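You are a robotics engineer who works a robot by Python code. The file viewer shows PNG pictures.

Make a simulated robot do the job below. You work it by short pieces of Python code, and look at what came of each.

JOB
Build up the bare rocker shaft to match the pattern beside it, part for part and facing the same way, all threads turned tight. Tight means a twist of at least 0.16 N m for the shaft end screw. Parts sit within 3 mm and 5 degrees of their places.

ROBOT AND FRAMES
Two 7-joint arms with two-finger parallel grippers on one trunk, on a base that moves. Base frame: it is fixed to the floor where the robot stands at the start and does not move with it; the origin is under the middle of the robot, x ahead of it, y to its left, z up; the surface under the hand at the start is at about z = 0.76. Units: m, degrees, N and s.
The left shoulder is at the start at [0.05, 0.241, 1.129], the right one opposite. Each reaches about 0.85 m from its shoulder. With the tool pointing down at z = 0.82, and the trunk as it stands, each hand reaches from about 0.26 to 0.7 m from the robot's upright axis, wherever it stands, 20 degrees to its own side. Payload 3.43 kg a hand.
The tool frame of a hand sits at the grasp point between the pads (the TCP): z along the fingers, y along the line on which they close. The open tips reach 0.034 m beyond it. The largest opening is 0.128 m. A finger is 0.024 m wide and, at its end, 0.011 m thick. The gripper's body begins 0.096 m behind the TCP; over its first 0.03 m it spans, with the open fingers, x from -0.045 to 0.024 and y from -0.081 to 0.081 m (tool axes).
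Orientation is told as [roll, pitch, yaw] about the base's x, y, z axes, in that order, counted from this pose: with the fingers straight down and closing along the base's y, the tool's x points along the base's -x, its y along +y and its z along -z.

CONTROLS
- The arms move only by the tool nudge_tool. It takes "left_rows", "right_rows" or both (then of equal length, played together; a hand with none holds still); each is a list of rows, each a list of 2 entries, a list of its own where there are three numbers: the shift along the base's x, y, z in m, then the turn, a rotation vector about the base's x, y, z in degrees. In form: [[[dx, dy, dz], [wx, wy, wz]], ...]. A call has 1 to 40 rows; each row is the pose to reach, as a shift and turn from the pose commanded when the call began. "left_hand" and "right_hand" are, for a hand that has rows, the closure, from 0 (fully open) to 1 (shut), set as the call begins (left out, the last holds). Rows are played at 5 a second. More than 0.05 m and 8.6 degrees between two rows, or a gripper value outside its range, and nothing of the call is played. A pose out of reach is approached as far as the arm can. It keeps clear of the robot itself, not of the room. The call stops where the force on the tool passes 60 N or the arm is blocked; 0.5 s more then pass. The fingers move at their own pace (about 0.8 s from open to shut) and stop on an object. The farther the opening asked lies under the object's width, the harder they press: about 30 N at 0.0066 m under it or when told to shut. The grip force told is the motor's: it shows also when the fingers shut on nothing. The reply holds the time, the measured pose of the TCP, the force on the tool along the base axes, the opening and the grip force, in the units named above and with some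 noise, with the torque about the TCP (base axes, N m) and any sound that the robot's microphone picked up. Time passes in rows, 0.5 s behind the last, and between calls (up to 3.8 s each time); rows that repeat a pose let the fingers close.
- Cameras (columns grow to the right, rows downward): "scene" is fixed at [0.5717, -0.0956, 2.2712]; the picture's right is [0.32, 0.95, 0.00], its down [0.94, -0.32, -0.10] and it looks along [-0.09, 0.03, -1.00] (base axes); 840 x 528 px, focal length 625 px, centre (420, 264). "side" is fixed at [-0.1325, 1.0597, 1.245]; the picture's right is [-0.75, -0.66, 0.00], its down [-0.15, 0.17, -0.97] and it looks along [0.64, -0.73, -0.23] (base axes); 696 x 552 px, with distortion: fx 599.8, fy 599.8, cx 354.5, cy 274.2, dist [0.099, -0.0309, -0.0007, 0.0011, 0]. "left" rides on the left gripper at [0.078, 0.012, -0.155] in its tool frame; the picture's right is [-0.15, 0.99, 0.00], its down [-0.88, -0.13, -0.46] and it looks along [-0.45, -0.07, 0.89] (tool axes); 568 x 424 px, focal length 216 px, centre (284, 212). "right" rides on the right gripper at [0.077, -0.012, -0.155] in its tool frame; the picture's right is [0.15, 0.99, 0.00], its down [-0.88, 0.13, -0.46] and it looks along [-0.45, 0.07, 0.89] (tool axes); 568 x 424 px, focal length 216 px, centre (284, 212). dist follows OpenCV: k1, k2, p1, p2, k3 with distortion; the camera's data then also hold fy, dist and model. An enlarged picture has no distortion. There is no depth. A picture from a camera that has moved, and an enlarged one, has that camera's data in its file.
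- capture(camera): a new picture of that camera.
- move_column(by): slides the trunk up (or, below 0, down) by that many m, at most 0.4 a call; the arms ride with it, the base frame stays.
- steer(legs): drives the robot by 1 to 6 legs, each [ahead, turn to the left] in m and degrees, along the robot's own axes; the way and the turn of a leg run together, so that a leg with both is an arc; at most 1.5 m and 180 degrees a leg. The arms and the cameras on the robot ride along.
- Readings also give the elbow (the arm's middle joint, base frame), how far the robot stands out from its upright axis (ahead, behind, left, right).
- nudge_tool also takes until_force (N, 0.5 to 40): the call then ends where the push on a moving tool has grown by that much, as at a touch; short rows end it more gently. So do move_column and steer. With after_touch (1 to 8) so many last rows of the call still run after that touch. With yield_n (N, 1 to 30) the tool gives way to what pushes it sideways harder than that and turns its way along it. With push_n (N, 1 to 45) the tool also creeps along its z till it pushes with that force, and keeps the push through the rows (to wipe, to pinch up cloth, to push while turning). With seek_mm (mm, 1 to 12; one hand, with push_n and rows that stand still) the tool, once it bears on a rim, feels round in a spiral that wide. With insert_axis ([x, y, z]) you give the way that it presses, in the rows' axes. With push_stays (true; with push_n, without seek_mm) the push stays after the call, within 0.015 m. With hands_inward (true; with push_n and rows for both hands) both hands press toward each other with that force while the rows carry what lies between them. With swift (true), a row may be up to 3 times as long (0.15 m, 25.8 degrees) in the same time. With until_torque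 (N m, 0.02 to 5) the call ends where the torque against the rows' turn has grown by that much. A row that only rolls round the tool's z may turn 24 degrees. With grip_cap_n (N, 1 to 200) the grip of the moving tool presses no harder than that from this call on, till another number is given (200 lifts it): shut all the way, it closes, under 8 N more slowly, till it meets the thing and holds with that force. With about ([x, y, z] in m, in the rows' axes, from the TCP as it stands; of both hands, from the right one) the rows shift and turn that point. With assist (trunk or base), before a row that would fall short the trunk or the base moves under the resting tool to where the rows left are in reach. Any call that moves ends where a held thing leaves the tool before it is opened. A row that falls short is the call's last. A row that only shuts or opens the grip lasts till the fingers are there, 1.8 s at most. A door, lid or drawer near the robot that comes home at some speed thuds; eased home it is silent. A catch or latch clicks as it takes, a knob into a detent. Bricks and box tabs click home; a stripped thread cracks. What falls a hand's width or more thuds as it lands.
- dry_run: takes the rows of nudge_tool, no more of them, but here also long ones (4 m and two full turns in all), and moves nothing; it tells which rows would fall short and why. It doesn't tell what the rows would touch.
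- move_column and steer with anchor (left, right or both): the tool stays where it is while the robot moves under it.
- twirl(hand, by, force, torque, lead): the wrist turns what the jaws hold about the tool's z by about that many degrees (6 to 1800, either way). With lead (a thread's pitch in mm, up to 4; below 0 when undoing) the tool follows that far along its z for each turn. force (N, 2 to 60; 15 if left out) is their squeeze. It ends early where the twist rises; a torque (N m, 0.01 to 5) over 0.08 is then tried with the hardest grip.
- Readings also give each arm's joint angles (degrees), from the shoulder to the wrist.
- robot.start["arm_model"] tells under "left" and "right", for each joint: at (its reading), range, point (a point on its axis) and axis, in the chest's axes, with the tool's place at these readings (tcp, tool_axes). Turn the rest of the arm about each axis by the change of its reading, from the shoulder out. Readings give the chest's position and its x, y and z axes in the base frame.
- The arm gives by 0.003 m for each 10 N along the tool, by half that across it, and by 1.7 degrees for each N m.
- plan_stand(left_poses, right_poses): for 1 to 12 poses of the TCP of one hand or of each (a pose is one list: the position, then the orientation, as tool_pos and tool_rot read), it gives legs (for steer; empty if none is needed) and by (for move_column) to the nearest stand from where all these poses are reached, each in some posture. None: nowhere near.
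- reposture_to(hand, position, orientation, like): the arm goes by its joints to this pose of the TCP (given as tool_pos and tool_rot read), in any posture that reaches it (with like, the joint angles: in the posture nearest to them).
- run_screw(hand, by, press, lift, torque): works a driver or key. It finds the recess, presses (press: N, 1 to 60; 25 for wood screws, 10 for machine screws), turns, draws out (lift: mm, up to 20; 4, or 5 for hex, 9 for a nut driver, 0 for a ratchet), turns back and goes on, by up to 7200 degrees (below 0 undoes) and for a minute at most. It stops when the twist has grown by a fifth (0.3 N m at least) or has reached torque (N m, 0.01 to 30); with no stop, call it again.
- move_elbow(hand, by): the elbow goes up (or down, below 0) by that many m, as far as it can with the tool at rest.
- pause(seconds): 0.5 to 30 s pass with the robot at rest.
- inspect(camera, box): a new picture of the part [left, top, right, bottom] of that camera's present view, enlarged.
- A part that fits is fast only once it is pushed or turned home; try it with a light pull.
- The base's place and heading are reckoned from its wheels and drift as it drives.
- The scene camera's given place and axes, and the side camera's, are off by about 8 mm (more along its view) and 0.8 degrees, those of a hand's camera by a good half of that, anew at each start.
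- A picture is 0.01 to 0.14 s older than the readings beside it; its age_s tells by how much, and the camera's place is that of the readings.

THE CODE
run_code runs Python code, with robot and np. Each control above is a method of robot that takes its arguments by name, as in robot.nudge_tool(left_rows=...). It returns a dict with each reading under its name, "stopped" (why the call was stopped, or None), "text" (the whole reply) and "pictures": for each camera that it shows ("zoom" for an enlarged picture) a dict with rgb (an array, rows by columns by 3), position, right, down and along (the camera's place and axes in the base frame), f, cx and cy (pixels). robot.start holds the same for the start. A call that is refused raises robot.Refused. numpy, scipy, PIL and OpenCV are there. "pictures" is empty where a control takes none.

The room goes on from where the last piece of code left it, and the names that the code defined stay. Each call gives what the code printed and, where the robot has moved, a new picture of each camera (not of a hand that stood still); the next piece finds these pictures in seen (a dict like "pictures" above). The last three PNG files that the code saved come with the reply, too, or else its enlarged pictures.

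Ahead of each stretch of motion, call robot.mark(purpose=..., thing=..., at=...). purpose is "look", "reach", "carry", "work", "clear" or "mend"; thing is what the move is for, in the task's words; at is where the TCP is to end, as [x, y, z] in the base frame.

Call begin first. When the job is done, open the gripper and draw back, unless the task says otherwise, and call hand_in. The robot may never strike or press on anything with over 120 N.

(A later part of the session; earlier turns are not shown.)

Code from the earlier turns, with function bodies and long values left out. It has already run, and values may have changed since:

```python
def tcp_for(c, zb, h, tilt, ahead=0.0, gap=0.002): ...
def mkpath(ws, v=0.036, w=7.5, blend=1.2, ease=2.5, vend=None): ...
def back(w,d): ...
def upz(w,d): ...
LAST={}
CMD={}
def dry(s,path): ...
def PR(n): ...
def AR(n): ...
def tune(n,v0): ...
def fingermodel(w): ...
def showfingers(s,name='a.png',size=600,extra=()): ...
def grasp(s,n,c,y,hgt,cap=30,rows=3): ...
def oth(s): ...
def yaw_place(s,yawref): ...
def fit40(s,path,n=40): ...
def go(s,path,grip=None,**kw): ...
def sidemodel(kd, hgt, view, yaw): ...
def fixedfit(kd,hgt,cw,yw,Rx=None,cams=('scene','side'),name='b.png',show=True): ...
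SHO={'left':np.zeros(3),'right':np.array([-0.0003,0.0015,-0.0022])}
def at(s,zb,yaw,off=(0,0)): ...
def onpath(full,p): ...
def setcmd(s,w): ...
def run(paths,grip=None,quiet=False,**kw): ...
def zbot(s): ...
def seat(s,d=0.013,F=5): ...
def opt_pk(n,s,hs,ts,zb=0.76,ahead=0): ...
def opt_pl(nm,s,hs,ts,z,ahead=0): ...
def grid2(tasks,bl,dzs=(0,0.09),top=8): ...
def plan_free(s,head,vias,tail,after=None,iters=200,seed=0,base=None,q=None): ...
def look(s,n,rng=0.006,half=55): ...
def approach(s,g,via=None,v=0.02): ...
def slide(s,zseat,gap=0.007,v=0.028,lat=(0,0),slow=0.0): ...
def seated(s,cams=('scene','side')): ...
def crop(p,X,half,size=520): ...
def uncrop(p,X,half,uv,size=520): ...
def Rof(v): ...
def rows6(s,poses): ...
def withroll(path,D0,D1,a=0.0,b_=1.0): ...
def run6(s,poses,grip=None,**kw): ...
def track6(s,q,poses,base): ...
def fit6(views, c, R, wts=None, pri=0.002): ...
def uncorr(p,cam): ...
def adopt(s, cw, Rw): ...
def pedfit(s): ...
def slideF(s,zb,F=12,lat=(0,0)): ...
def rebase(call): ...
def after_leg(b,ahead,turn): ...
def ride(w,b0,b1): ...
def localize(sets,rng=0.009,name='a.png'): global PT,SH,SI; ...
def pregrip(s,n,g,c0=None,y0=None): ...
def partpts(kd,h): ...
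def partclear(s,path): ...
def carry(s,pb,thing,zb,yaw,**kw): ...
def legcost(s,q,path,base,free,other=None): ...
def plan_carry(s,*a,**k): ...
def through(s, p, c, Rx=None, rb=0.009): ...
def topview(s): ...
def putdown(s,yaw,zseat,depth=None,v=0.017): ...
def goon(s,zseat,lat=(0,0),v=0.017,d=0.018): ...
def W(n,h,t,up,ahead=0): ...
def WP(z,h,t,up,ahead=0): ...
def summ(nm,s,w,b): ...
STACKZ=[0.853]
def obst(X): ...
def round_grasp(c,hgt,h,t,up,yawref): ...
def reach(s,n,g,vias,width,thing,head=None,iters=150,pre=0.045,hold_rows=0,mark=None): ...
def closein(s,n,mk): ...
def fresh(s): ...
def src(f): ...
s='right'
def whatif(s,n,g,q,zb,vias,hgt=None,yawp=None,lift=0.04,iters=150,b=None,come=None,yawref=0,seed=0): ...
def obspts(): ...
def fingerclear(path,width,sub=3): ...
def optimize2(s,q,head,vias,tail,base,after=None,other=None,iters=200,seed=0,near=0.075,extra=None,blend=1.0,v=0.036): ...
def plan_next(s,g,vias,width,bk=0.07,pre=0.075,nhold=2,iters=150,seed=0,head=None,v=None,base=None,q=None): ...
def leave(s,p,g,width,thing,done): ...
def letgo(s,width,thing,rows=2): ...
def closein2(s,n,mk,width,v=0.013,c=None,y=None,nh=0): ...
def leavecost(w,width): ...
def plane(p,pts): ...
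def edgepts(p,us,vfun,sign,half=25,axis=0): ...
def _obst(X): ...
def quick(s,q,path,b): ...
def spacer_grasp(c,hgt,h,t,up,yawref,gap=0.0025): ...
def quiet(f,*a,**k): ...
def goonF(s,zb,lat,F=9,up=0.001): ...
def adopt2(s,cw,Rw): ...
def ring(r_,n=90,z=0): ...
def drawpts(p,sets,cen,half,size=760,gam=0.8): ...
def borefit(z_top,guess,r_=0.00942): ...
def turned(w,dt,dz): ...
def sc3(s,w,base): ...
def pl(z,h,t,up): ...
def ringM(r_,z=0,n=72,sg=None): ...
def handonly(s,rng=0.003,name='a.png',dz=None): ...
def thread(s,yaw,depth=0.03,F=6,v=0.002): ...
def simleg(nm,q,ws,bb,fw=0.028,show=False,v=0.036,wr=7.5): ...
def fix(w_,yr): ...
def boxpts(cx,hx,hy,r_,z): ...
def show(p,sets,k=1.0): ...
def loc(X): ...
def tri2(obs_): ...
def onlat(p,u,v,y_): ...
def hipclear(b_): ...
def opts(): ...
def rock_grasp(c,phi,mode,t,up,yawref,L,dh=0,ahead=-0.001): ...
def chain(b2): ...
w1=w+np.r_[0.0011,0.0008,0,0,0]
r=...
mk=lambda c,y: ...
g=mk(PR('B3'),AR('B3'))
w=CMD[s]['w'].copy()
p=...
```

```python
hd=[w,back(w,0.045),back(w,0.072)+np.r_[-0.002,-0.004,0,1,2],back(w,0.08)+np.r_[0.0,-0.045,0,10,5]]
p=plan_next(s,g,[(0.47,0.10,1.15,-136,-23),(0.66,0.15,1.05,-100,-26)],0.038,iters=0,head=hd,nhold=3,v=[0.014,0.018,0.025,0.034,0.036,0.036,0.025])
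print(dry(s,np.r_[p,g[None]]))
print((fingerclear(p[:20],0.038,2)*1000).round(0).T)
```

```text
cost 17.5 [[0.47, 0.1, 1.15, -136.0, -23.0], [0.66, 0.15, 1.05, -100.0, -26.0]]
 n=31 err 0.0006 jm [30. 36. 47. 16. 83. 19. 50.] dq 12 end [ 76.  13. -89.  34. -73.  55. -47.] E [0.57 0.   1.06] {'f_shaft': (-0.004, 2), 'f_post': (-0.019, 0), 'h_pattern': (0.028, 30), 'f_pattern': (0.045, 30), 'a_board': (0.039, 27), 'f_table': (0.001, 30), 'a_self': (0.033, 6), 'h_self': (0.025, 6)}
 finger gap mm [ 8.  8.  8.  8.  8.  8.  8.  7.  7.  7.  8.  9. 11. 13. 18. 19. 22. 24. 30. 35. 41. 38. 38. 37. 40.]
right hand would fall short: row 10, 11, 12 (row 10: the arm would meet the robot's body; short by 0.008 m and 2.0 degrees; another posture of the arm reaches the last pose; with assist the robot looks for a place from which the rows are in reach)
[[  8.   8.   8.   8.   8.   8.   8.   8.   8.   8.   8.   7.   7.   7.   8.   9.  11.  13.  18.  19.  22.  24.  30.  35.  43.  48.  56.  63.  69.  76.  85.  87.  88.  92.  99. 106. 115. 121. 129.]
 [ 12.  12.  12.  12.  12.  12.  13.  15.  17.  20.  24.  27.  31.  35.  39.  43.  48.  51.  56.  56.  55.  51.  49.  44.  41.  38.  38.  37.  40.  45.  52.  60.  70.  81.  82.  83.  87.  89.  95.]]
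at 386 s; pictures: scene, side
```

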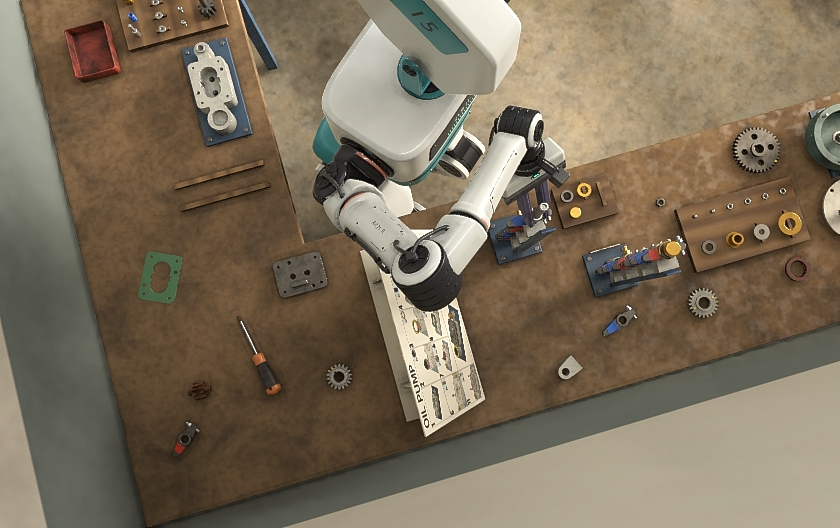

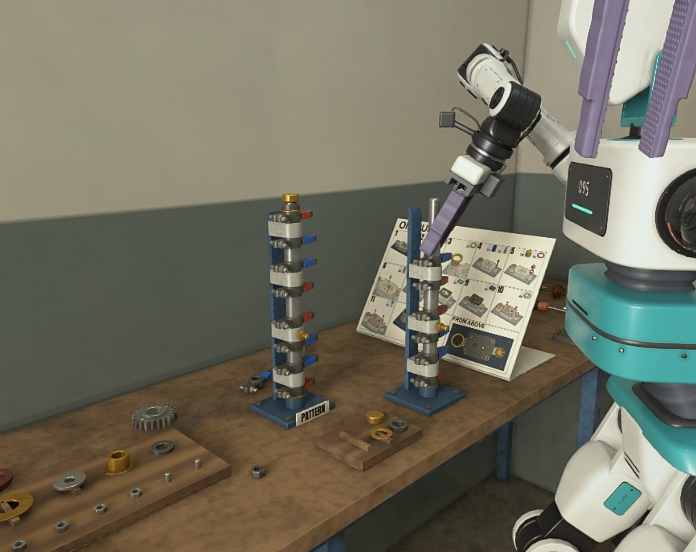

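```python
hd=[w,back(w,0.035),np.r_[0.424,0.193,1.16,-164,-24],np.r_[0.445,0.175,1.19,-158,-22]]
p=plan_next(s,g,[(0.53,0.14,1.17,-132,-23),(0.66,0.15,1.05,-100,-26)],0.038,iters=0,head=hd,nhold=3,v=[0.014,0.022,0.025,0.034,0.036,0.036,0.025])
print(dry(s,np.r_[p,g[None]]))
print((fingerclear(p[:20],0.038,2)*1000).round(0).T);print(np.round(p,3))
```

```text
cost 103.3 [[0.53, 0.14, 1.17, -132.0, -23.0], [0.66, 0.15, 1.05, -100.0, -26.0]]
 n=31 err 0.0007 jm [30. 36. 47. 23. 84. 16. 50.] dq 12 end [ 77.  13. -89.  34. -73.  54. -47.] E [0.57 0.   1.07] {'f_shaft': (-0.005, 5), 'f_post': (-0.019, 0), 'h_pattern': (0.028, 30), 'f_pattern': (0.045, 30), 'a_board': (0.039, 27), 'f_table': (0.001, 30)}
 finger gap mm [ 8.  8.  8.  8.  8.  8.  8.  8.  8.  8.  8.  7.  6.  3.  2.  3.  7.  8. 12. 18. 27. 28. 27. 29. 36.]
every row is in reach
[[  8.   8.   8.   8.   8.   8.   8.   8.   8.   8.   8.   8.   8.   8.   8.   7.   6.   3.   2.   3.   7.   8.  12.  18.  27.  37.  48.  59.  70.  77.  87.  97.  97.  99. 104. 109. 117. 122. 129.]
 [ 12.  12.  12.  12.  12.  12.  13.  15.  17.  20.  23.  25.  27.  27.  28.  27.  28.  30.  35.  38.  43.  43.  41.  36.  32.  28.  27.  29.  36.  45.  56.  64.  73.  84.  89.  88.  90.  91.  95.]]
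[[   0.438    0.197    1.068 -165.194  -29.099]
 [   0.438    0.197    1.068 -165.194  -29.099]
 [   0.438    0.197    1.068 -165.194  -29.099]
 [   0.437    0.196    1.071 -165.193  -29.094]
 [   0.433    0.195    1.078 -165.186  -29.066]
 [   0.428    0.194    1.091 -165.138  -28.861]
 [   0.424    0.193    1.107 -164.961  -28.13 ]
 [   0.423    0.192    1.126 -164.559  -26.764]
 [   0.426    0.191    1.147 -163.636  -25.135]
 [   0.433    0.186    1.166 -161.486  -23.689]
 [   0.446    0.177    1.179 -157.495  -22.736]
 [   0.466    0.167    1.182 -151.646  -22.415]
 [   0.489    0.157    1.179 -144.65   -22.541]
 [   0.513    0.149    1.171 -137.392  -22.845]
 [   0.538    0.144    1.158 -130.375  -23.264]
 [   0.564    0.143    1.138 -123.703  -23.797]
 [   0.59     0.145    1.114 -117.214  -24.388]
 [   0.616    0.147    1.09  -110.836  -24.995]
 [   0.64     0.152    1.066 -104.908  -25.622]
 [   0.66     0.164    1.042 -100.175  -26.301]
 [   0.674    0.183    1.018  -96.817  -27.039]
 [   0.686    0.207    0.995  -94.142  -27.806]
 [   0.697    0.231    0.971  -91.612  -28.579]
 [   0.707    0.255    0.947  -89.11   -29.349]
 [   0.718    0.279    0.923  -86.744  -30.076]
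 [   0.725    0.3      0.9    -84.919  -30.637]
 [   0.728    0.316    0.879  -84.029  -30.911]
 [   0.729    0.325    0.866  -83.794  -30.983]
 [   0.729    0.327    0.862  -83.739  -31.   ]]
at 386 s; pictures: scene, side
```

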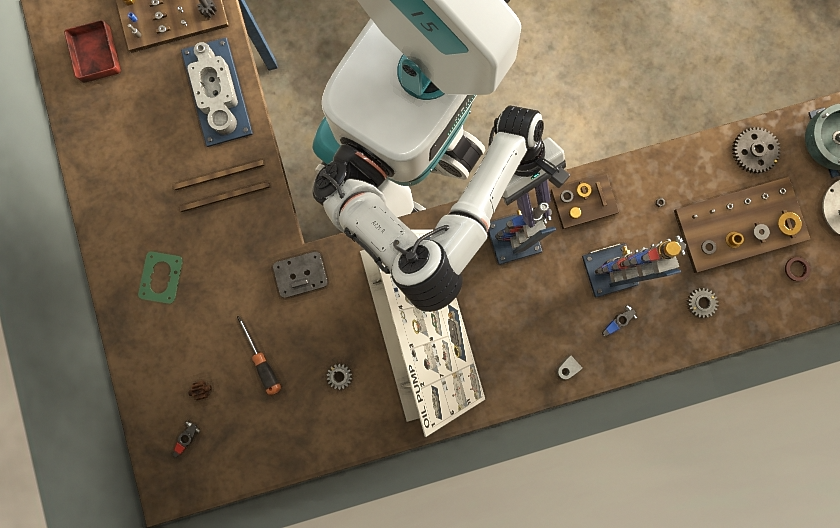

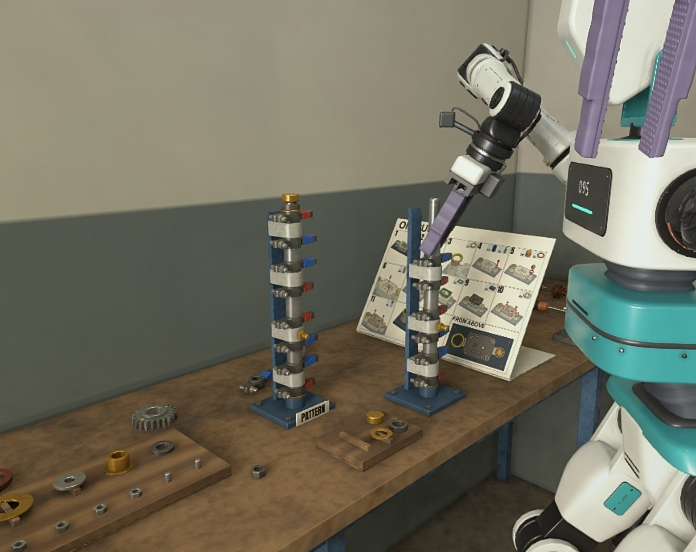

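```python
hd=[w,back(w,0.035),np.r_[0.424,0.193,1.175,-165,-24],np.r_[0.44,0.185,1.205,-160,-22]]
p=plan_next(s,g,[(0.53,0.145,1.18,-132,-23),(0.66,0.15,1.05,-100,-26)],0.038,iters=0,head=hd,nhold=3,v=[0.014,0.022,0.025,0.034,0.036,0.036,0.025])
fc=fingerclear(p[:20],0.038,2);print((fc*1000).round(0).T)
if fc.min()>0.0055:
    r=leave(s,p,g,0.038,'blue rocker arm','short spacer')
    if r and not r['stopped']: c,y=look(s,'B3')
```

```text
cost 53.9 [[0.53, 0.145, 1.18, -132.0, -23.0], [0.66, 0.15, 1.05, -100.0, -26.0]]
 n=32 err 0.0007 jm [29. 36. 47. 23. 83. 14. 50.] dq 11 end [ 76.  13. -89.  34. -73.  55. -47.] E [0.57 0.   1.07] {'f_shaft': (-0.004, 2), 'f_post': (-0.019, 0), 'h_pattern': (0.028, 31), 'f_pattern': (0.045, 31), 'a_board': (0.039, 28), 'f_table': (0.001, 31)}
 finger gap mm [ 8.  8.  8.  8.  8.  8.  8.  8.  8.  8.  8.  8.  7.  7. 10. 13. 18. 19. 23. 23. 25. 28. 35. 36. 34.]
[[  8.   8.   8.   8.   8.   8.   8.   8.   8.   8.   8.   8.   8.   8.   8.   8.   7.   7.  10.  13.  18.  19.  23.  23.  25.  28.  35.  43.  53.  63.  73.  81.  89. 100.  99. 101. 106. 111. 118.]
 [ 12.  12.  12.  12.  12.  12.  13.  15.  17.  20.  23.  25.  27.  27.  28.  28.  30.  33.  40.  45.  51.  53.  56.  54.  50.  45.  41.  36.  34.  34.  40.  48.  58.  66.  75.  86.  90.  89.  91.]]
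30 every row is in reach
t 393.1 stopped: None base [0.1141, 0.0235, 37.9] chest [0.1147, 0.0207, 1.1391]
  right [0.7284, 0.3283, 0.8608] [-0.3, 30.8, -84.2] F [1.4, -0.5, -0.2] M [0.02, 0.02, -0.01] w 0.0386 0.1 q [81.7, 25.7, -88.4, 52.9, -76.7, 58.2, -36.6] E [0.5985, -0.0559, 1.0979]
  extra {"right joints allow a turn about the tool's z of": [210.0, -130.0], 'stops so far': '1, the hardest at 95 N'}
   right miss mm [-1.   1.5 -0.3] deg [-0.27  0.24 -0.3 ]
  B3 seen vs map mm [-0.9 -0.   0. ] yaw +0.1 score 0.64
at 393 s; pictures: scene, right, side, b.png
```

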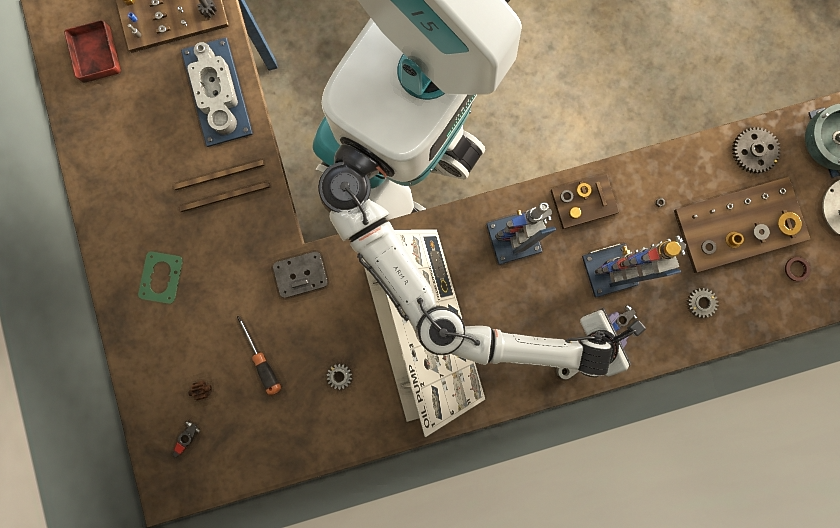

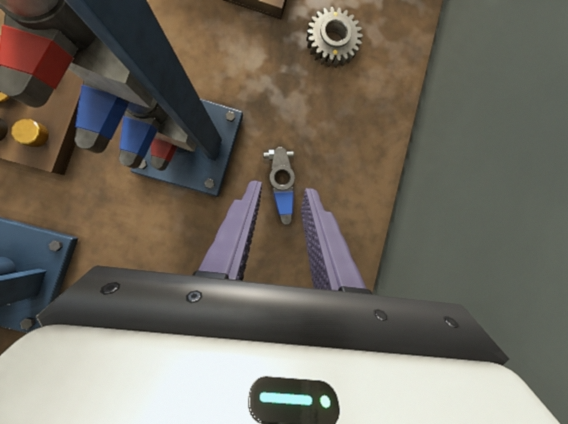

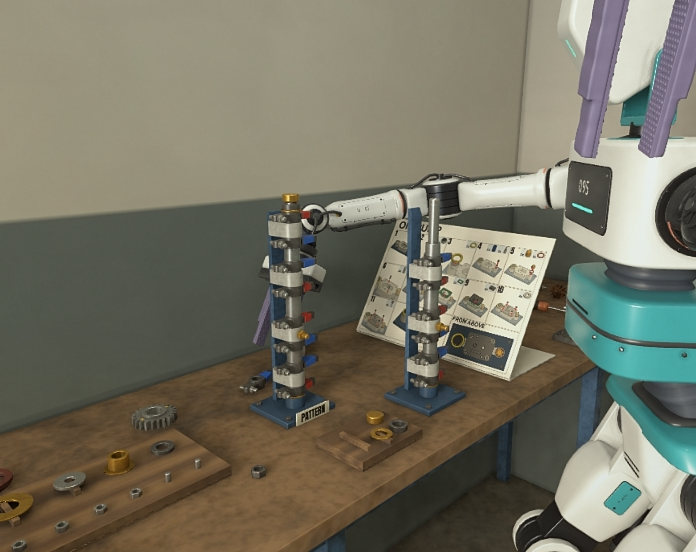

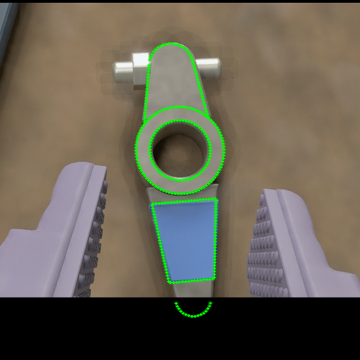

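```python
res=closein2(s,'B3',mk,0.044,c=c,y=y)
if res: c,y=res
```

```text
n=10 err 0.0004 jm [ 89.  37.  59.  32.  87.  57. 125.] dq 3 end [ 76.  14. -87.  34. -75.  55. -47.] E [0.57 0.   1.06] {'h_pattern': (0.029, 8), 'f_pattern': (0.042, 8), 'a_board': (0.038, 3), 'f_table': (0.001, 8)}
10 rows
t 395.4 stopped: None base [0.1141, 0.0236, 37.9] chest [0.1147, 0.0208, 1.1391]
  right [0.7227, 0.366, 0.7965] [-0.3, 30.8, -84.2] F [0.5, 0.5, 0.0] M [-0.01, -0.05, 0.0] w 0.0437 0.0 q [75.7, 12.8, -86.9, 33.0, -75.2, 55.2, -46.4] E [0.5684, 0.0069, 1.0647]
  extra {"right joints allow a turn about the tool's z of": [220.0, -120.0], 'stops so far': '1, the hardest at 95 N'}
   right miss mm [-1.1  1.8 -0.9] deg [-0.26  0.29 -0.4 ]
 seen vs planned mm [-0.2 -0.2  0. ] yaw 0.2 score 0.53  hand off (along, closing, up) [-0.9 -0.1 -0.7] [-0.4  0.2]
at 395 s; pictures: scene, right, side, a.png
```

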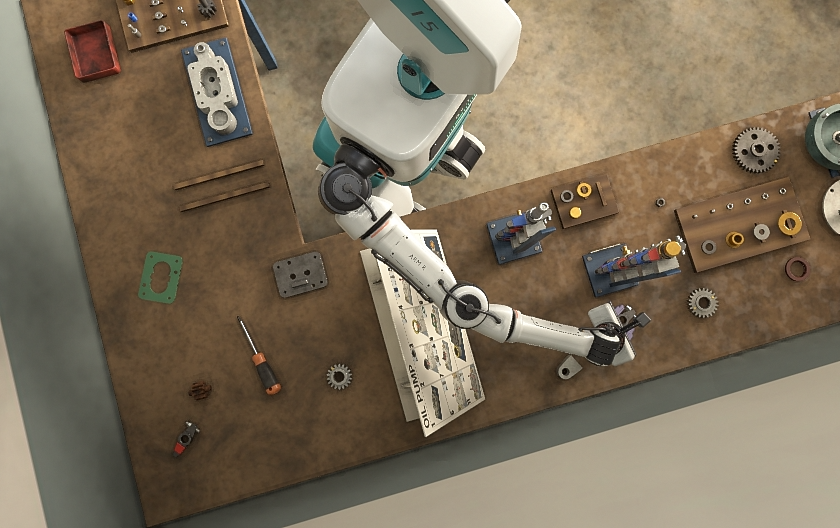

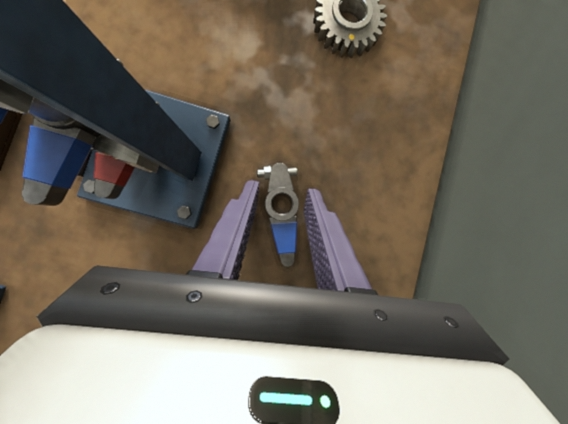

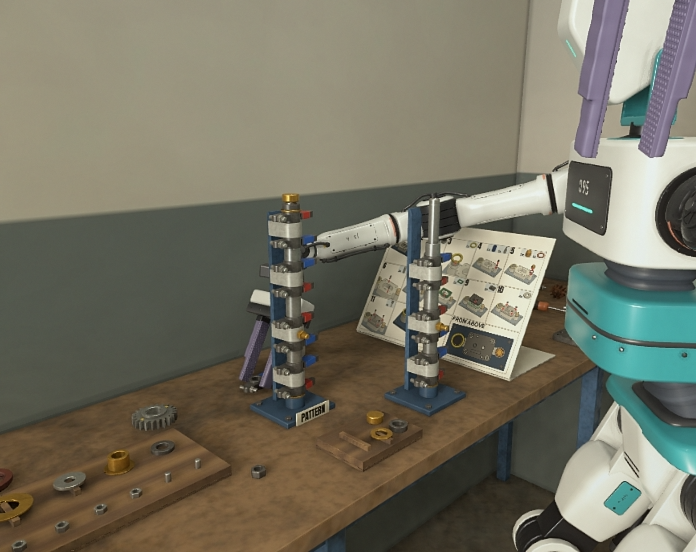

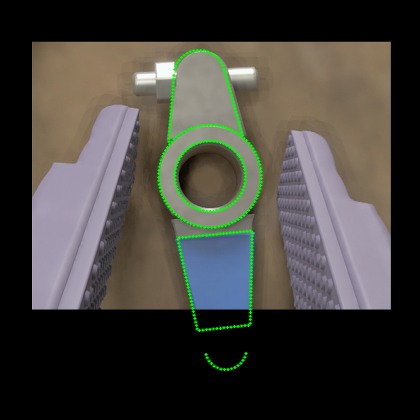

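```python
grasp(s,'B3',c,y,0.018,cap=200)
yaw=yaw_place(s,-105);print(yaw)
pb,bot=plan_carry(s,yaw,1.053,[(0.68,0.20,1.04,-90,-31),(0.53,0.14,1.19,-100,-31)],iters=0)
print(partclear(s,pb));print(np.round(pb,3),bot)
sl=mkpath([at(s,1.14,yaw),bot]);print([(w_,(fingerclear(sl,w_,2).min(0)*1000).round(1)) for w_ in (0.030,0.034,0.038)])
print(dry(s,np.r_[pb,sl]))
```

```text
t 396.6 stopped: None base [0.1141, 0.0236, 37.9] chest [0.1147, 0.0207, 1.1391]
  right [0.7228, 0.3662, 0.7967] [-0.3, 30.8, -83.7] F [1.0, 0.5, 0.5] M [-0.03, 0.01, -0.03] w 0.0292 29.7 q [75.7, 12.5, -86.6, 32.3, -75.0, 55.6, -47.3] E [0.5654, 0.0096, 1.0637]
  extra {"right joints allow a turn about the tool's z of": [220.0, -120.0], 'stops so far': '1, the hardest at 95 N'}
   right miss mm [-0.9  2.  -0.8] deg [-0.22  0.31  0.01]
 on closing moved mm [-0.1 -0.3  0. ] turn -0.4 score 0.47
 cl mm [-1.3 -0.1 21.3] tau -30.82 dyaw -11.70
-104.14012657903527
 cost 8.0 [[0.68, 0.2, 1.04, -90.0, -31.0], [0.53, 0.14, 1.19, -100.0, -31.0]]
 n=21 err 0.0005 jm [ 42.  38.  57.  24.  84.  27. 124.] dq 9 end [128.  41. -79. 120. -69.  84.  48.] E [ 0.57 -0.17  1.29] {'f_shaft': (0.016, 20), 'f_post': (0.031, 20), 'h_pattern': (0.03, 0), 'f_pattern': (0.032, 4), 'a_board': (0.041, 1), 'f_table': (0.008, 0)}
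 n=5 err 0.0002 jm [ 43.  64.  62.  12.  83.  32. 117.] dq 4 end [120.  44. -85. 132. -81.  75.  55.] E [ 0.59 -0.17  1.26] {'f_shaft': (0.002, 2), 'f_post': (-0.008, 2)}
 lowest near the shaft 0.000
 part clearance {'shaft': (0.012, 20), 'post': (0.036, 20), 'pattern': (0.044, 5)}
{'shaft': (0.012, 20), 'post': (0.036, 20), 'pattern': (0.044, 5)}
[[   0.724    0.363    0.805  -83.671  -31.   ]
 [   0.722    0.358    0.824  -83.876  -31.   ]
 [   0.719    0.346    0.853  -84.343  -31.   ]
 [   0.714    0.328    0.881  -85.04   -31.   ]
 [   0.709    0.307    0.909  -85.854  -31.   ]
 [   0.703    0.285    0.936  -86.702  -31.   ]
 [   0.697    0.263    0.963  -87.557  -31.   ]
 [   0.69     0.241    0.99   -88.432  -31.   ]
 [   0.682    0.221    1.016  -89.388  -31.   ]
 [   0.669    0.204    1.042  -90.528  -31.   ]
 [   0.651    0.191    1.067  -91.898  -31.   ]
 [   0.628    0.18     1.091  -93.425  -31.   ]
 [   0.605    0.17     1.115  -95.013  -31.   ]
 [   0.581    0.161    1.139  -96.63   -30.998]
 [   0.556    0.154    1.162  -98.318  -30.987]
 [   0.531    0.152    1.182 -100.132  -30.956]
 [   0.505    0.159    1.195 -101.918  -30.905]
 [   0.48     0.171    1.198 -103.253  -30.856]
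 [   0.459    0.183    1.19  -103.9    -30.83 ]
 [   0.447    0.189    1.181 -104.091  -30.822]
 [   0.443    0.191    1.178 -104.14   -30.82 ]] [   0.4434    0.1915    1.0889 -104.1401  -30.8199]
[(0.03, array([6., 6.])), (0.034, array([8., 4.])), (0.038, array([10.,  2.]))]
every row is in reach
at 397 s; pictures: scene, right, side, a.png
```

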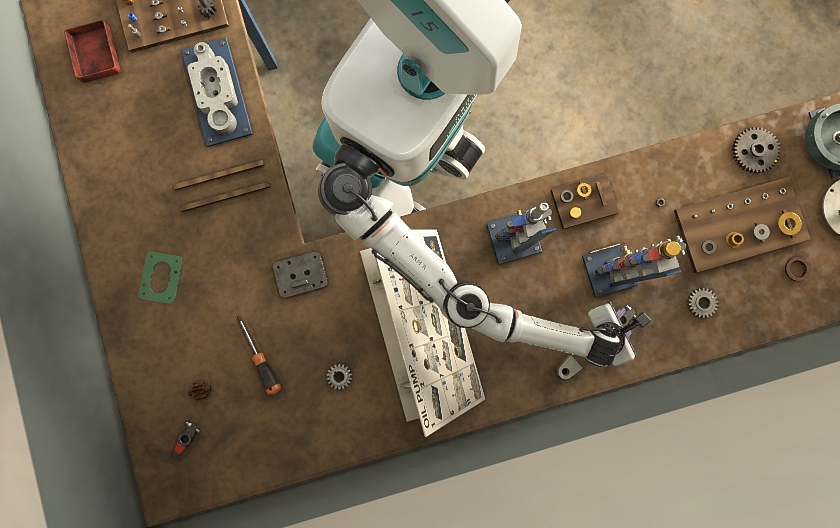

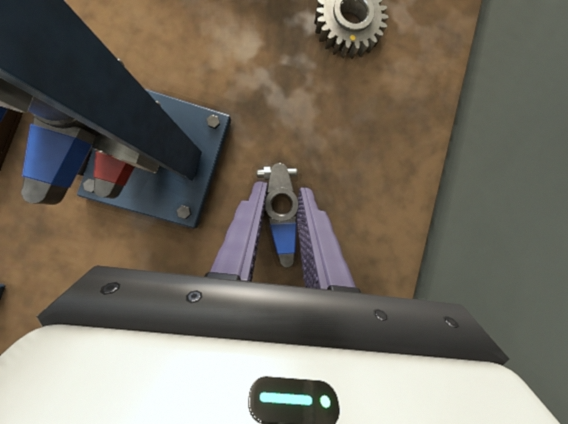

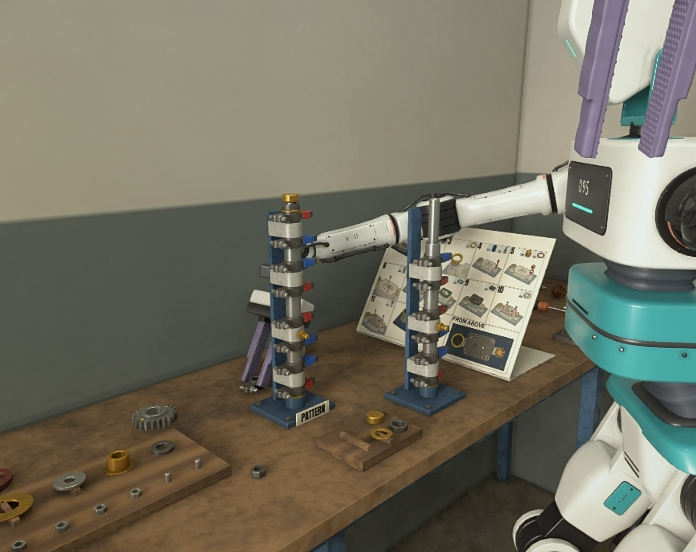

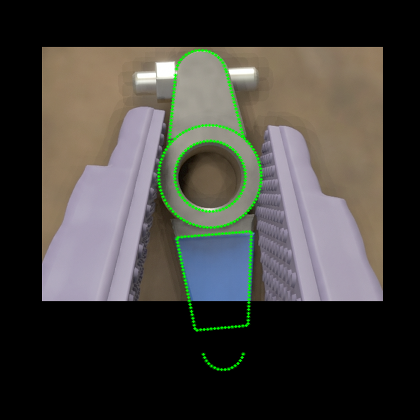

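```python
pb,bot=plan_carry(s,yaw,1.053,[(0.70,0.20,1.03,-90,-31),(0.54,0.135,1.19,-100,-31)],iters=0)
r=carry(s,pb,'blue rocker arm',1.053,yaw)
if r and not r['stopped']:
    o,d=handonly(s,rng=0.003,name='b.png');print(topview(s))
```

```text
cost 7.5 [[0.7, 0.2, 1.03, -90.0, -31.0], [0.54, 0.135, 1.19, -100.0, -31.0]]
 n=22 err 0.0005 jm [ 42.  38.  58.  24.  85.  27. 124.] dq 8 end [128.  41. -79. 120. -69.  84.  48.] E [ 0.57 -0.17  1.29] {'f_shaft': (0.016, 21), 'f_post': (0.031, 21), 'h_pattern': (0.03, 0), 'f_pattern': (0.038, 3), 'a_board': (0.041, 1), 'f_table': (0.008, 0)}
 n=5 err 0.0002 jm [ 43.  64.  62.  12.  83.  32. 117.] dq 4 end [120.  44. -85. 132. -81.  75.  55.] E [ 0.59 -0.17  1.26] {'f_shaft': (0.002, 2), 'f_post': (-0.008, 2)}
 lowest near the shaft 0.000
 part clearance {'shaft': (0.012, 21), 'post': (0.036, 21), 'pattern': (0.052, 4)}
every row is in reach
t 401.5 stopped: None base [0.1141, 0.0235, 37.9] chest [0.1136, 0.0214, 1.1367]
  right [0.4396, 0.1946, 1.175] [0.0, 30.8, -103.9] F [0.2, -0.2, -2.3] M [-0.01, 0.04, -0.03] w 0.0292 30.0 q [130.0, 40.3, -81.1, 119.6, -68.3, 82.0, 48.1] E [0.5626, -0.1682, 1.2974]
  extra {"right joints allow a turn about the tool's z of": [130.0, -220.0], 'stops so far': '1, the hardest at 95 N'}
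   right miss mm [-3.6  3.9 -1.3] deg [-0.09 -0.02  0.15]
 part - shaft mm [-3.41  3.37 29.03] offset [ 0.21 -0.44 -1.  ] yaw -92.7 scores 0.40 0.55 n 61 miss [0. 0. 0.]
 in hand: shift mm [-0. -0.  0.] turn -0.0 score 0.45 lean deg [-0.34  0.18]
 scene: part - shaft [-3.2  3.5 27.7] yaw -94.2 (hand -92.7) score 0.34 offset [ 0.  -0.5  0. ]
 hand: offset [ 0.1 -0.7  0. ] score 0.57 62
(array([ 0.    , -0.0005,  0.    ]), array([ 0.0001, -0.0007,  0.    ]), np.float64(-1.4929384156680339))
at 402 s; pictures: scene, right, side, b.png, a.png
```

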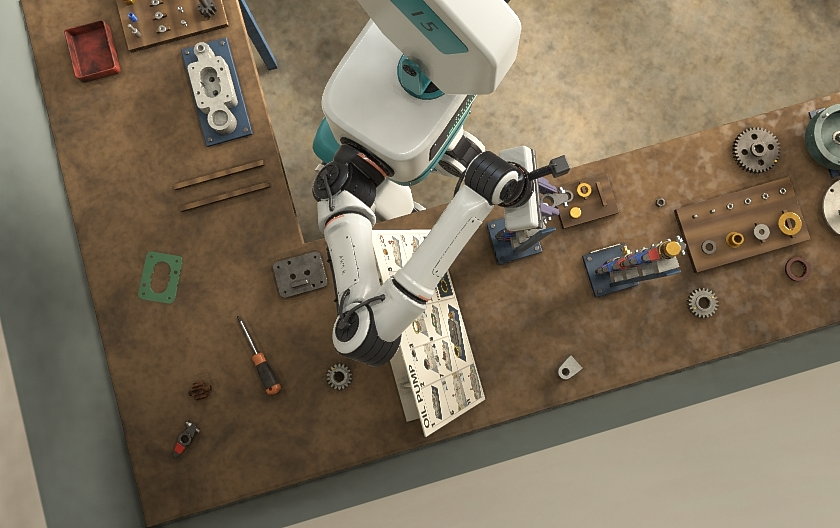

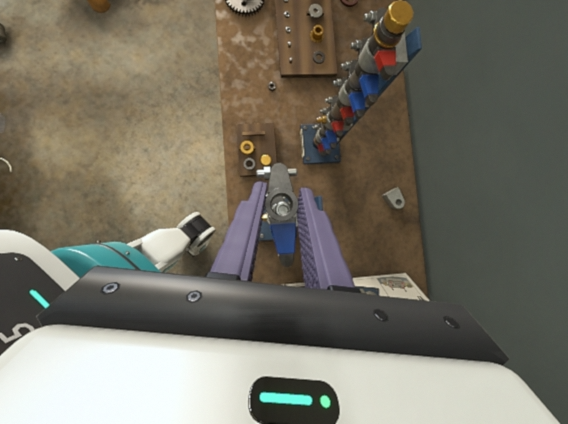

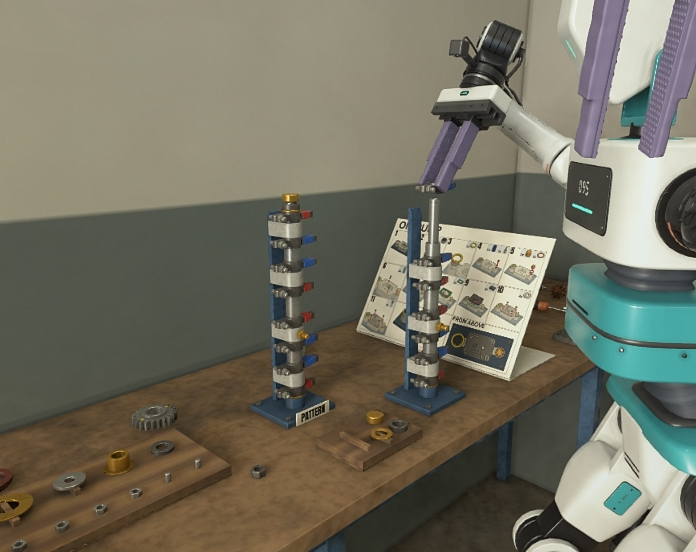

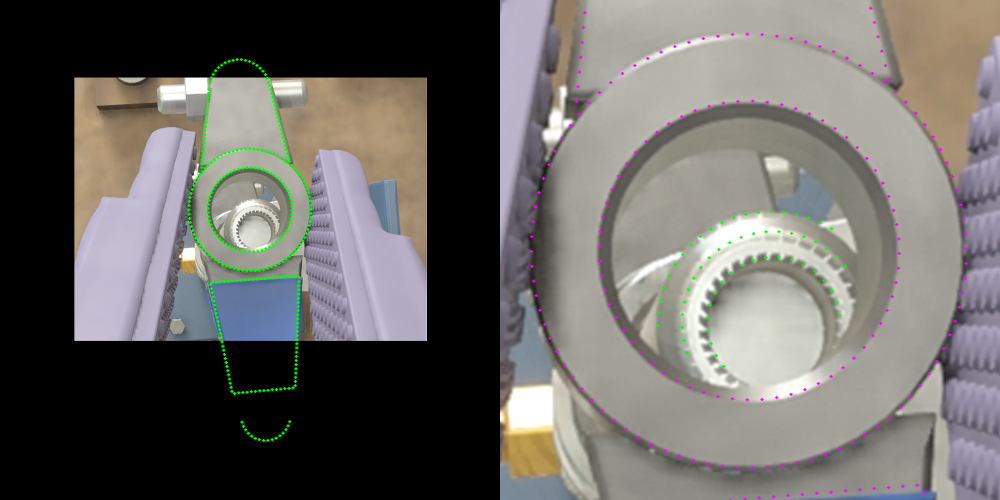

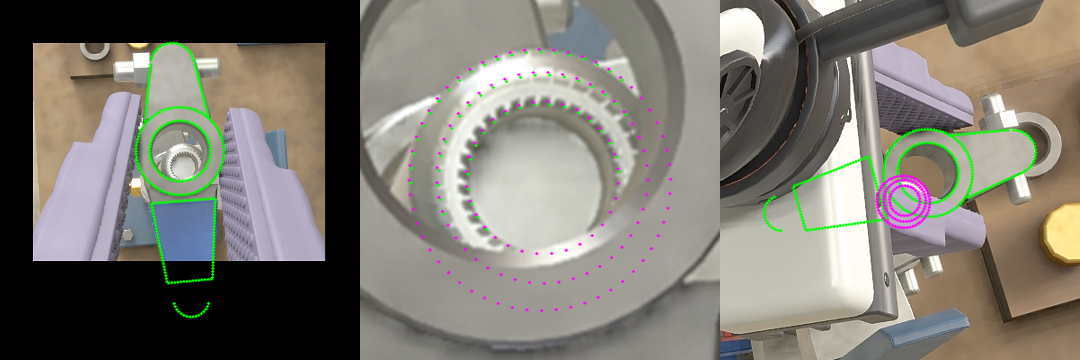

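```python
setcmd(s,CMD[s]['w']+np.r_[0.0036,-0.0039,0.0013,0,0]);w0=CMD[s]['w'].copy()
w1=w0+np.r_[0.0010,-0.0011,-0.008,0,0]
r=run({s:np.array([w0+(w1-w0)*u for u in (0.3,0.65,1.0,1.0)])},until_force=6)
o,d=handonly(s,rng=0.003,name='b.png');print(topview(s))
```

```text
t 402.5 stopped: None base [0.1141, 0.0236, 37.9] chest [0.1135, 0.0214, 1.1367]
  right [0.4423, 0.1922, 1.169] [-0.1, 30.8, -104.0] F [0.4, 0.2, -1.7] M [0.0, -0.01, -0.02] w 0.0292 29.9 q [129.2, 41.2, -81.4, 120.7, -69.0, 81.6, 48.0] E [0.5656, -0.1718, 1.2933]
  extra {"right joints allow a turn about the tool's z of": [130.0, -220.0], 'stops so far': '1, the hardest at 95 N'}
   right miss mm [-0.6  3.5 -0.1] deg [ 0.05 -0.   -0.03]
 part - shaft mm [ 0.04  1.61 22.24] offset [ 0.71 -0.19 -1.  ] yaw -92.8 scores 0.38 0.55 n 84 miss [-0.6  3.5 -0.1]
 in hand: shift mm [ 0. -0.  0.] turn -0.0 score 0.43 lean deg [-0.3   0.11]
 scene: part - shaft [ 0.2  1.6 20.9] yaw -94.0 (hand -92.8) score 0.32 offset [ 0.6 -0.1  0. ]
 hand: offset [ 0.6 -0.2  0. ] score 0.52 83
(array([ 0.0006, -0.0001,  0.    ]), array([ 0.0006, -0.0002,  0.    ]), np.float64(-1.1703577149058457))
at 403 s; pictures: scene, right, side, b.png, a.png
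```

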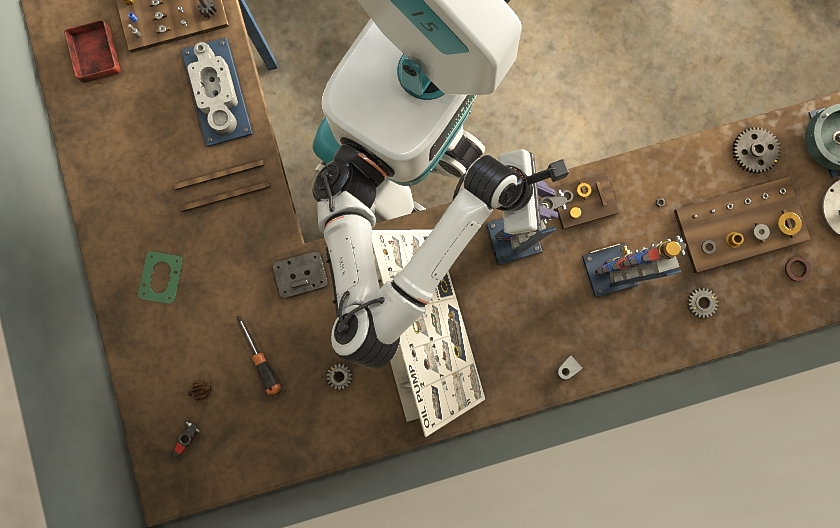

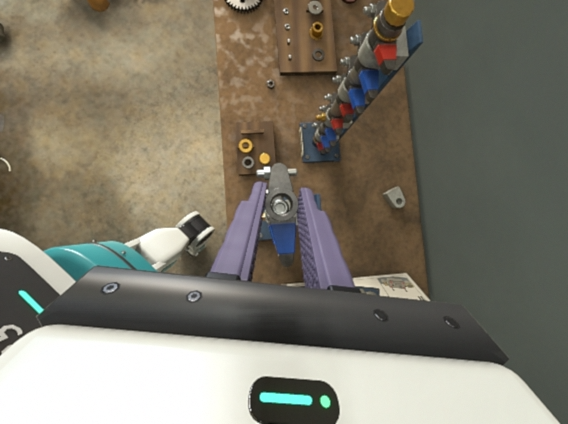

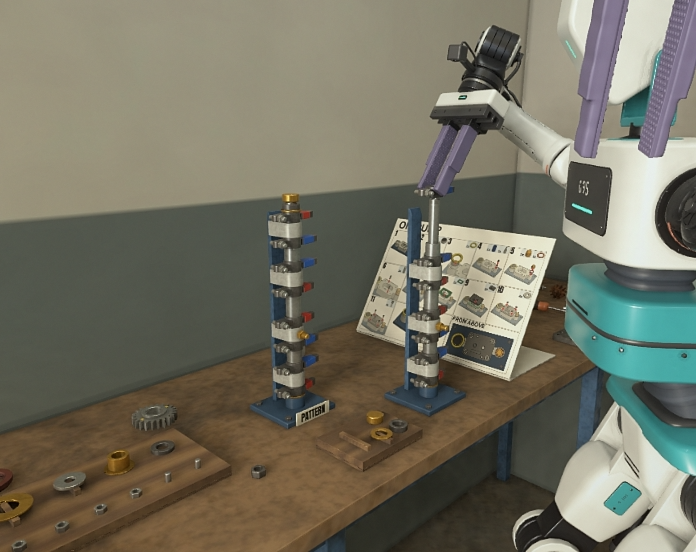

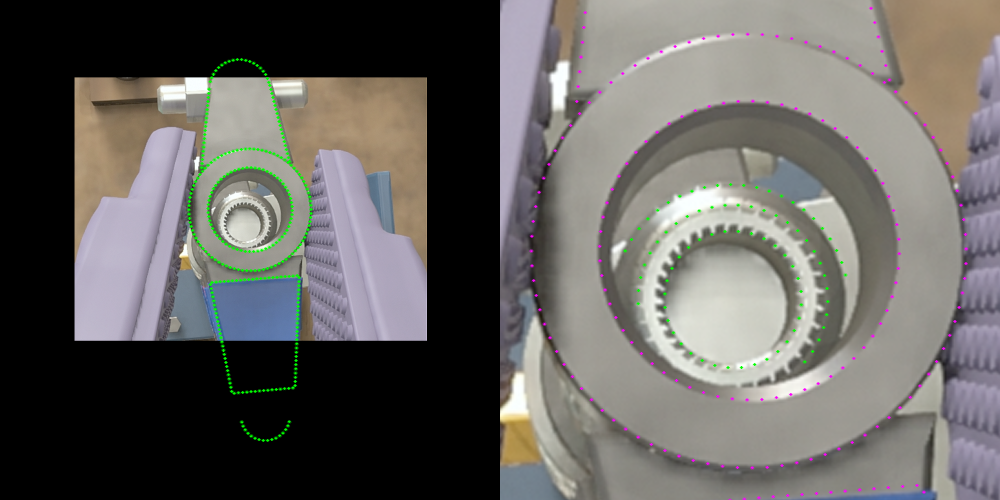

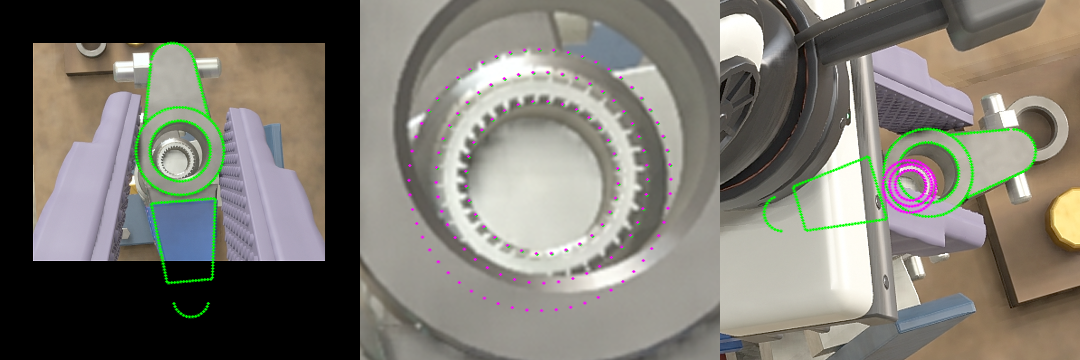

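```python
SHO[s]=np.array([0.0006,-0.0002,-0.001])
w=CMD[s]['w'].copy();w1=w+np.r_[-0.0002,-0.0011,0,0,0]
r=run({s:np.array([upz(w1,-z) for z in np.r_[0.001,0.003,np.arange(0.005,0.0191,0.002),0.022,0.026,0.030]])},until_force=6)
print(zbot(s))
```

```text
t 405.6 stopped: None base [0.1141, 0.0236, 37.9] chest [0.1135, 0.0216, 1.1367]
  right [0.4433, 0.1911, 1.1393] [0.0, 30.9, -104.0] F [0.8, 1.9, -1.2] M [0.06, -0.01, -0.01] w 0.0292 29.7 q [126.7, 42.8, -82.9, 125.7, -72.7, 78.7, 50.5] E [0.5749, -0.172, 1.2812]
  extra {"right joints allow a turn about the tool's z of": [140.0, -220.0], 'stops so far': '1, the hardest at 95 N'}
   right miss mm [-1.   2.2 -1.4] deg [ 0.18 -0.12 -0.05]
1.1015743582330078
at 406 s; pictures: scene, right, side
```

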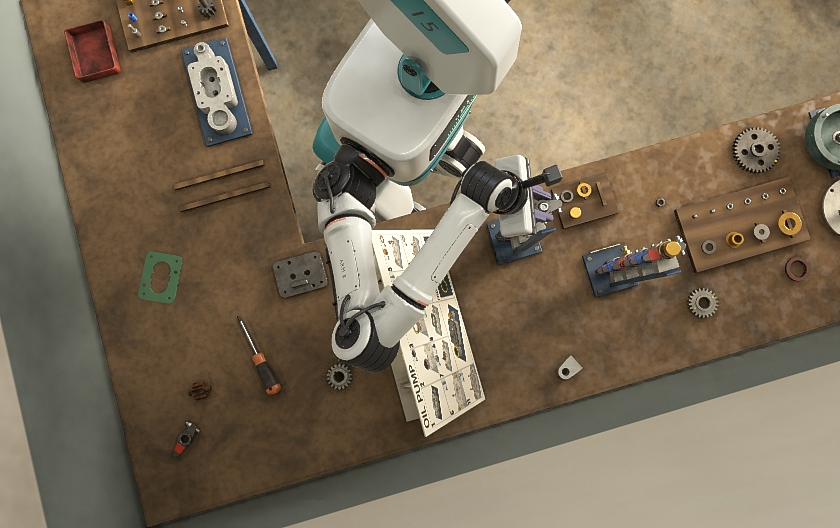

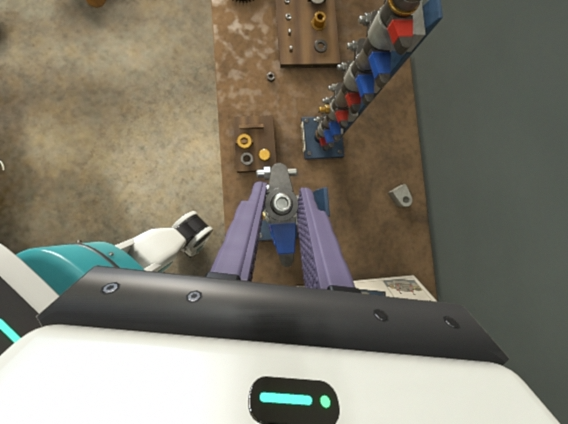

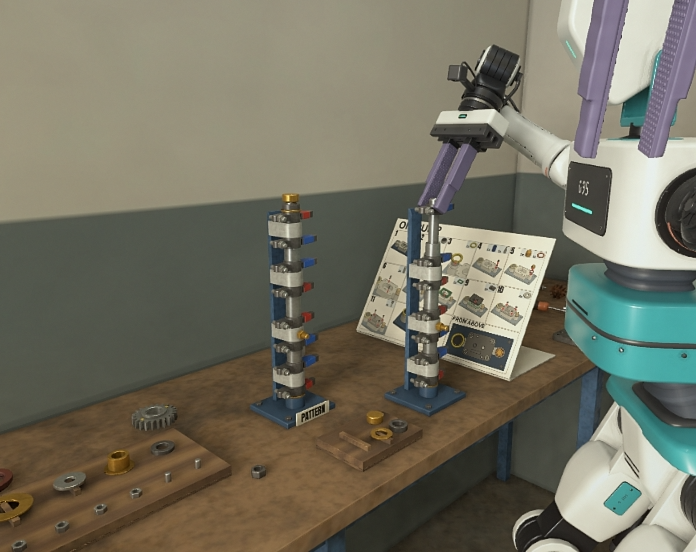

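```python
r=slide(s,1.053+SHO[s][2],gap=0.006,v=0.016,lat=(0.0,0.0004))
if not r['stopped'] and np.linalg.norm(LAST[s+'_contact_force'])<10:
    r=seat(s,0.012)
    seated(s)
```

```text
t 407.4 stopped: None base [0.1141, 0.0236, 37.9] chest [0.1133, 0.0217, 1.1367]
  right [0.4427, 0.191, 1.0951] [-0.2, 30.9, -104.1] F [-1.4, 2.9, -1.7] M [0.07, 0.07, 0.0] w 0.0292 30.3 q [122.4, 44.1, -85.9, 131.4, -79.4, 74.9, 53.9] E [0.5833, -0.1739, 1.2651]
  extra {"right joints allow a turn about the tool's z of": [120.0, -220.0], 'stops so far': '1, the hardest at 95 N'}
   right miss mm [-1.   2.2 -0.6] deg [ 0.29  0.03 -0.01]
 bottom at 1.0589
t 408.9 stopped: stopped in row 5 (right hand): the force on the tool changed by as much as was asked; the commanded pose now lies on the row's line, as far along as the tool got base [0.1141, 0.0236, 37.9] chest [0.1138, 0.0206, 1.1342]
  right [0.4443, 0.1924, 1.0895] [0.1, 30.8, -104.1] F [0.2, 2.2, -2.7] M [0.07, 0.02, 0.01] w 0.0292 29.6 q [123.1, 44.0, -87.3, 131.8, -79.8, 74.0, 54.3] E [0.5819, -0.1733, 1.2657]
  extra {"right joints allow a turn about the tool's z of": [120.0, -220.0], 'stops so far': '1, the hardest at 95 N'}
   right miss mm [-0.6  1.6  6.3] deg [ 0.01 -0.09 -0.05]
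 bottom at 1.0537 yaw -92.5
 in hand: shift mm [ 0.1 -0.2  0. ] turn -0.2 score 0.37 lean deg [-0.39  0.16]
 fixed cams: shift mm [-0.1  1.4 -1.5] yaw -94.1 score 0.23  part - shaft top mm [ -0.1   0.2 -58.4]
 top z (world) 1.0699
at 409 s; pictures: scene, right, side, a.png
```

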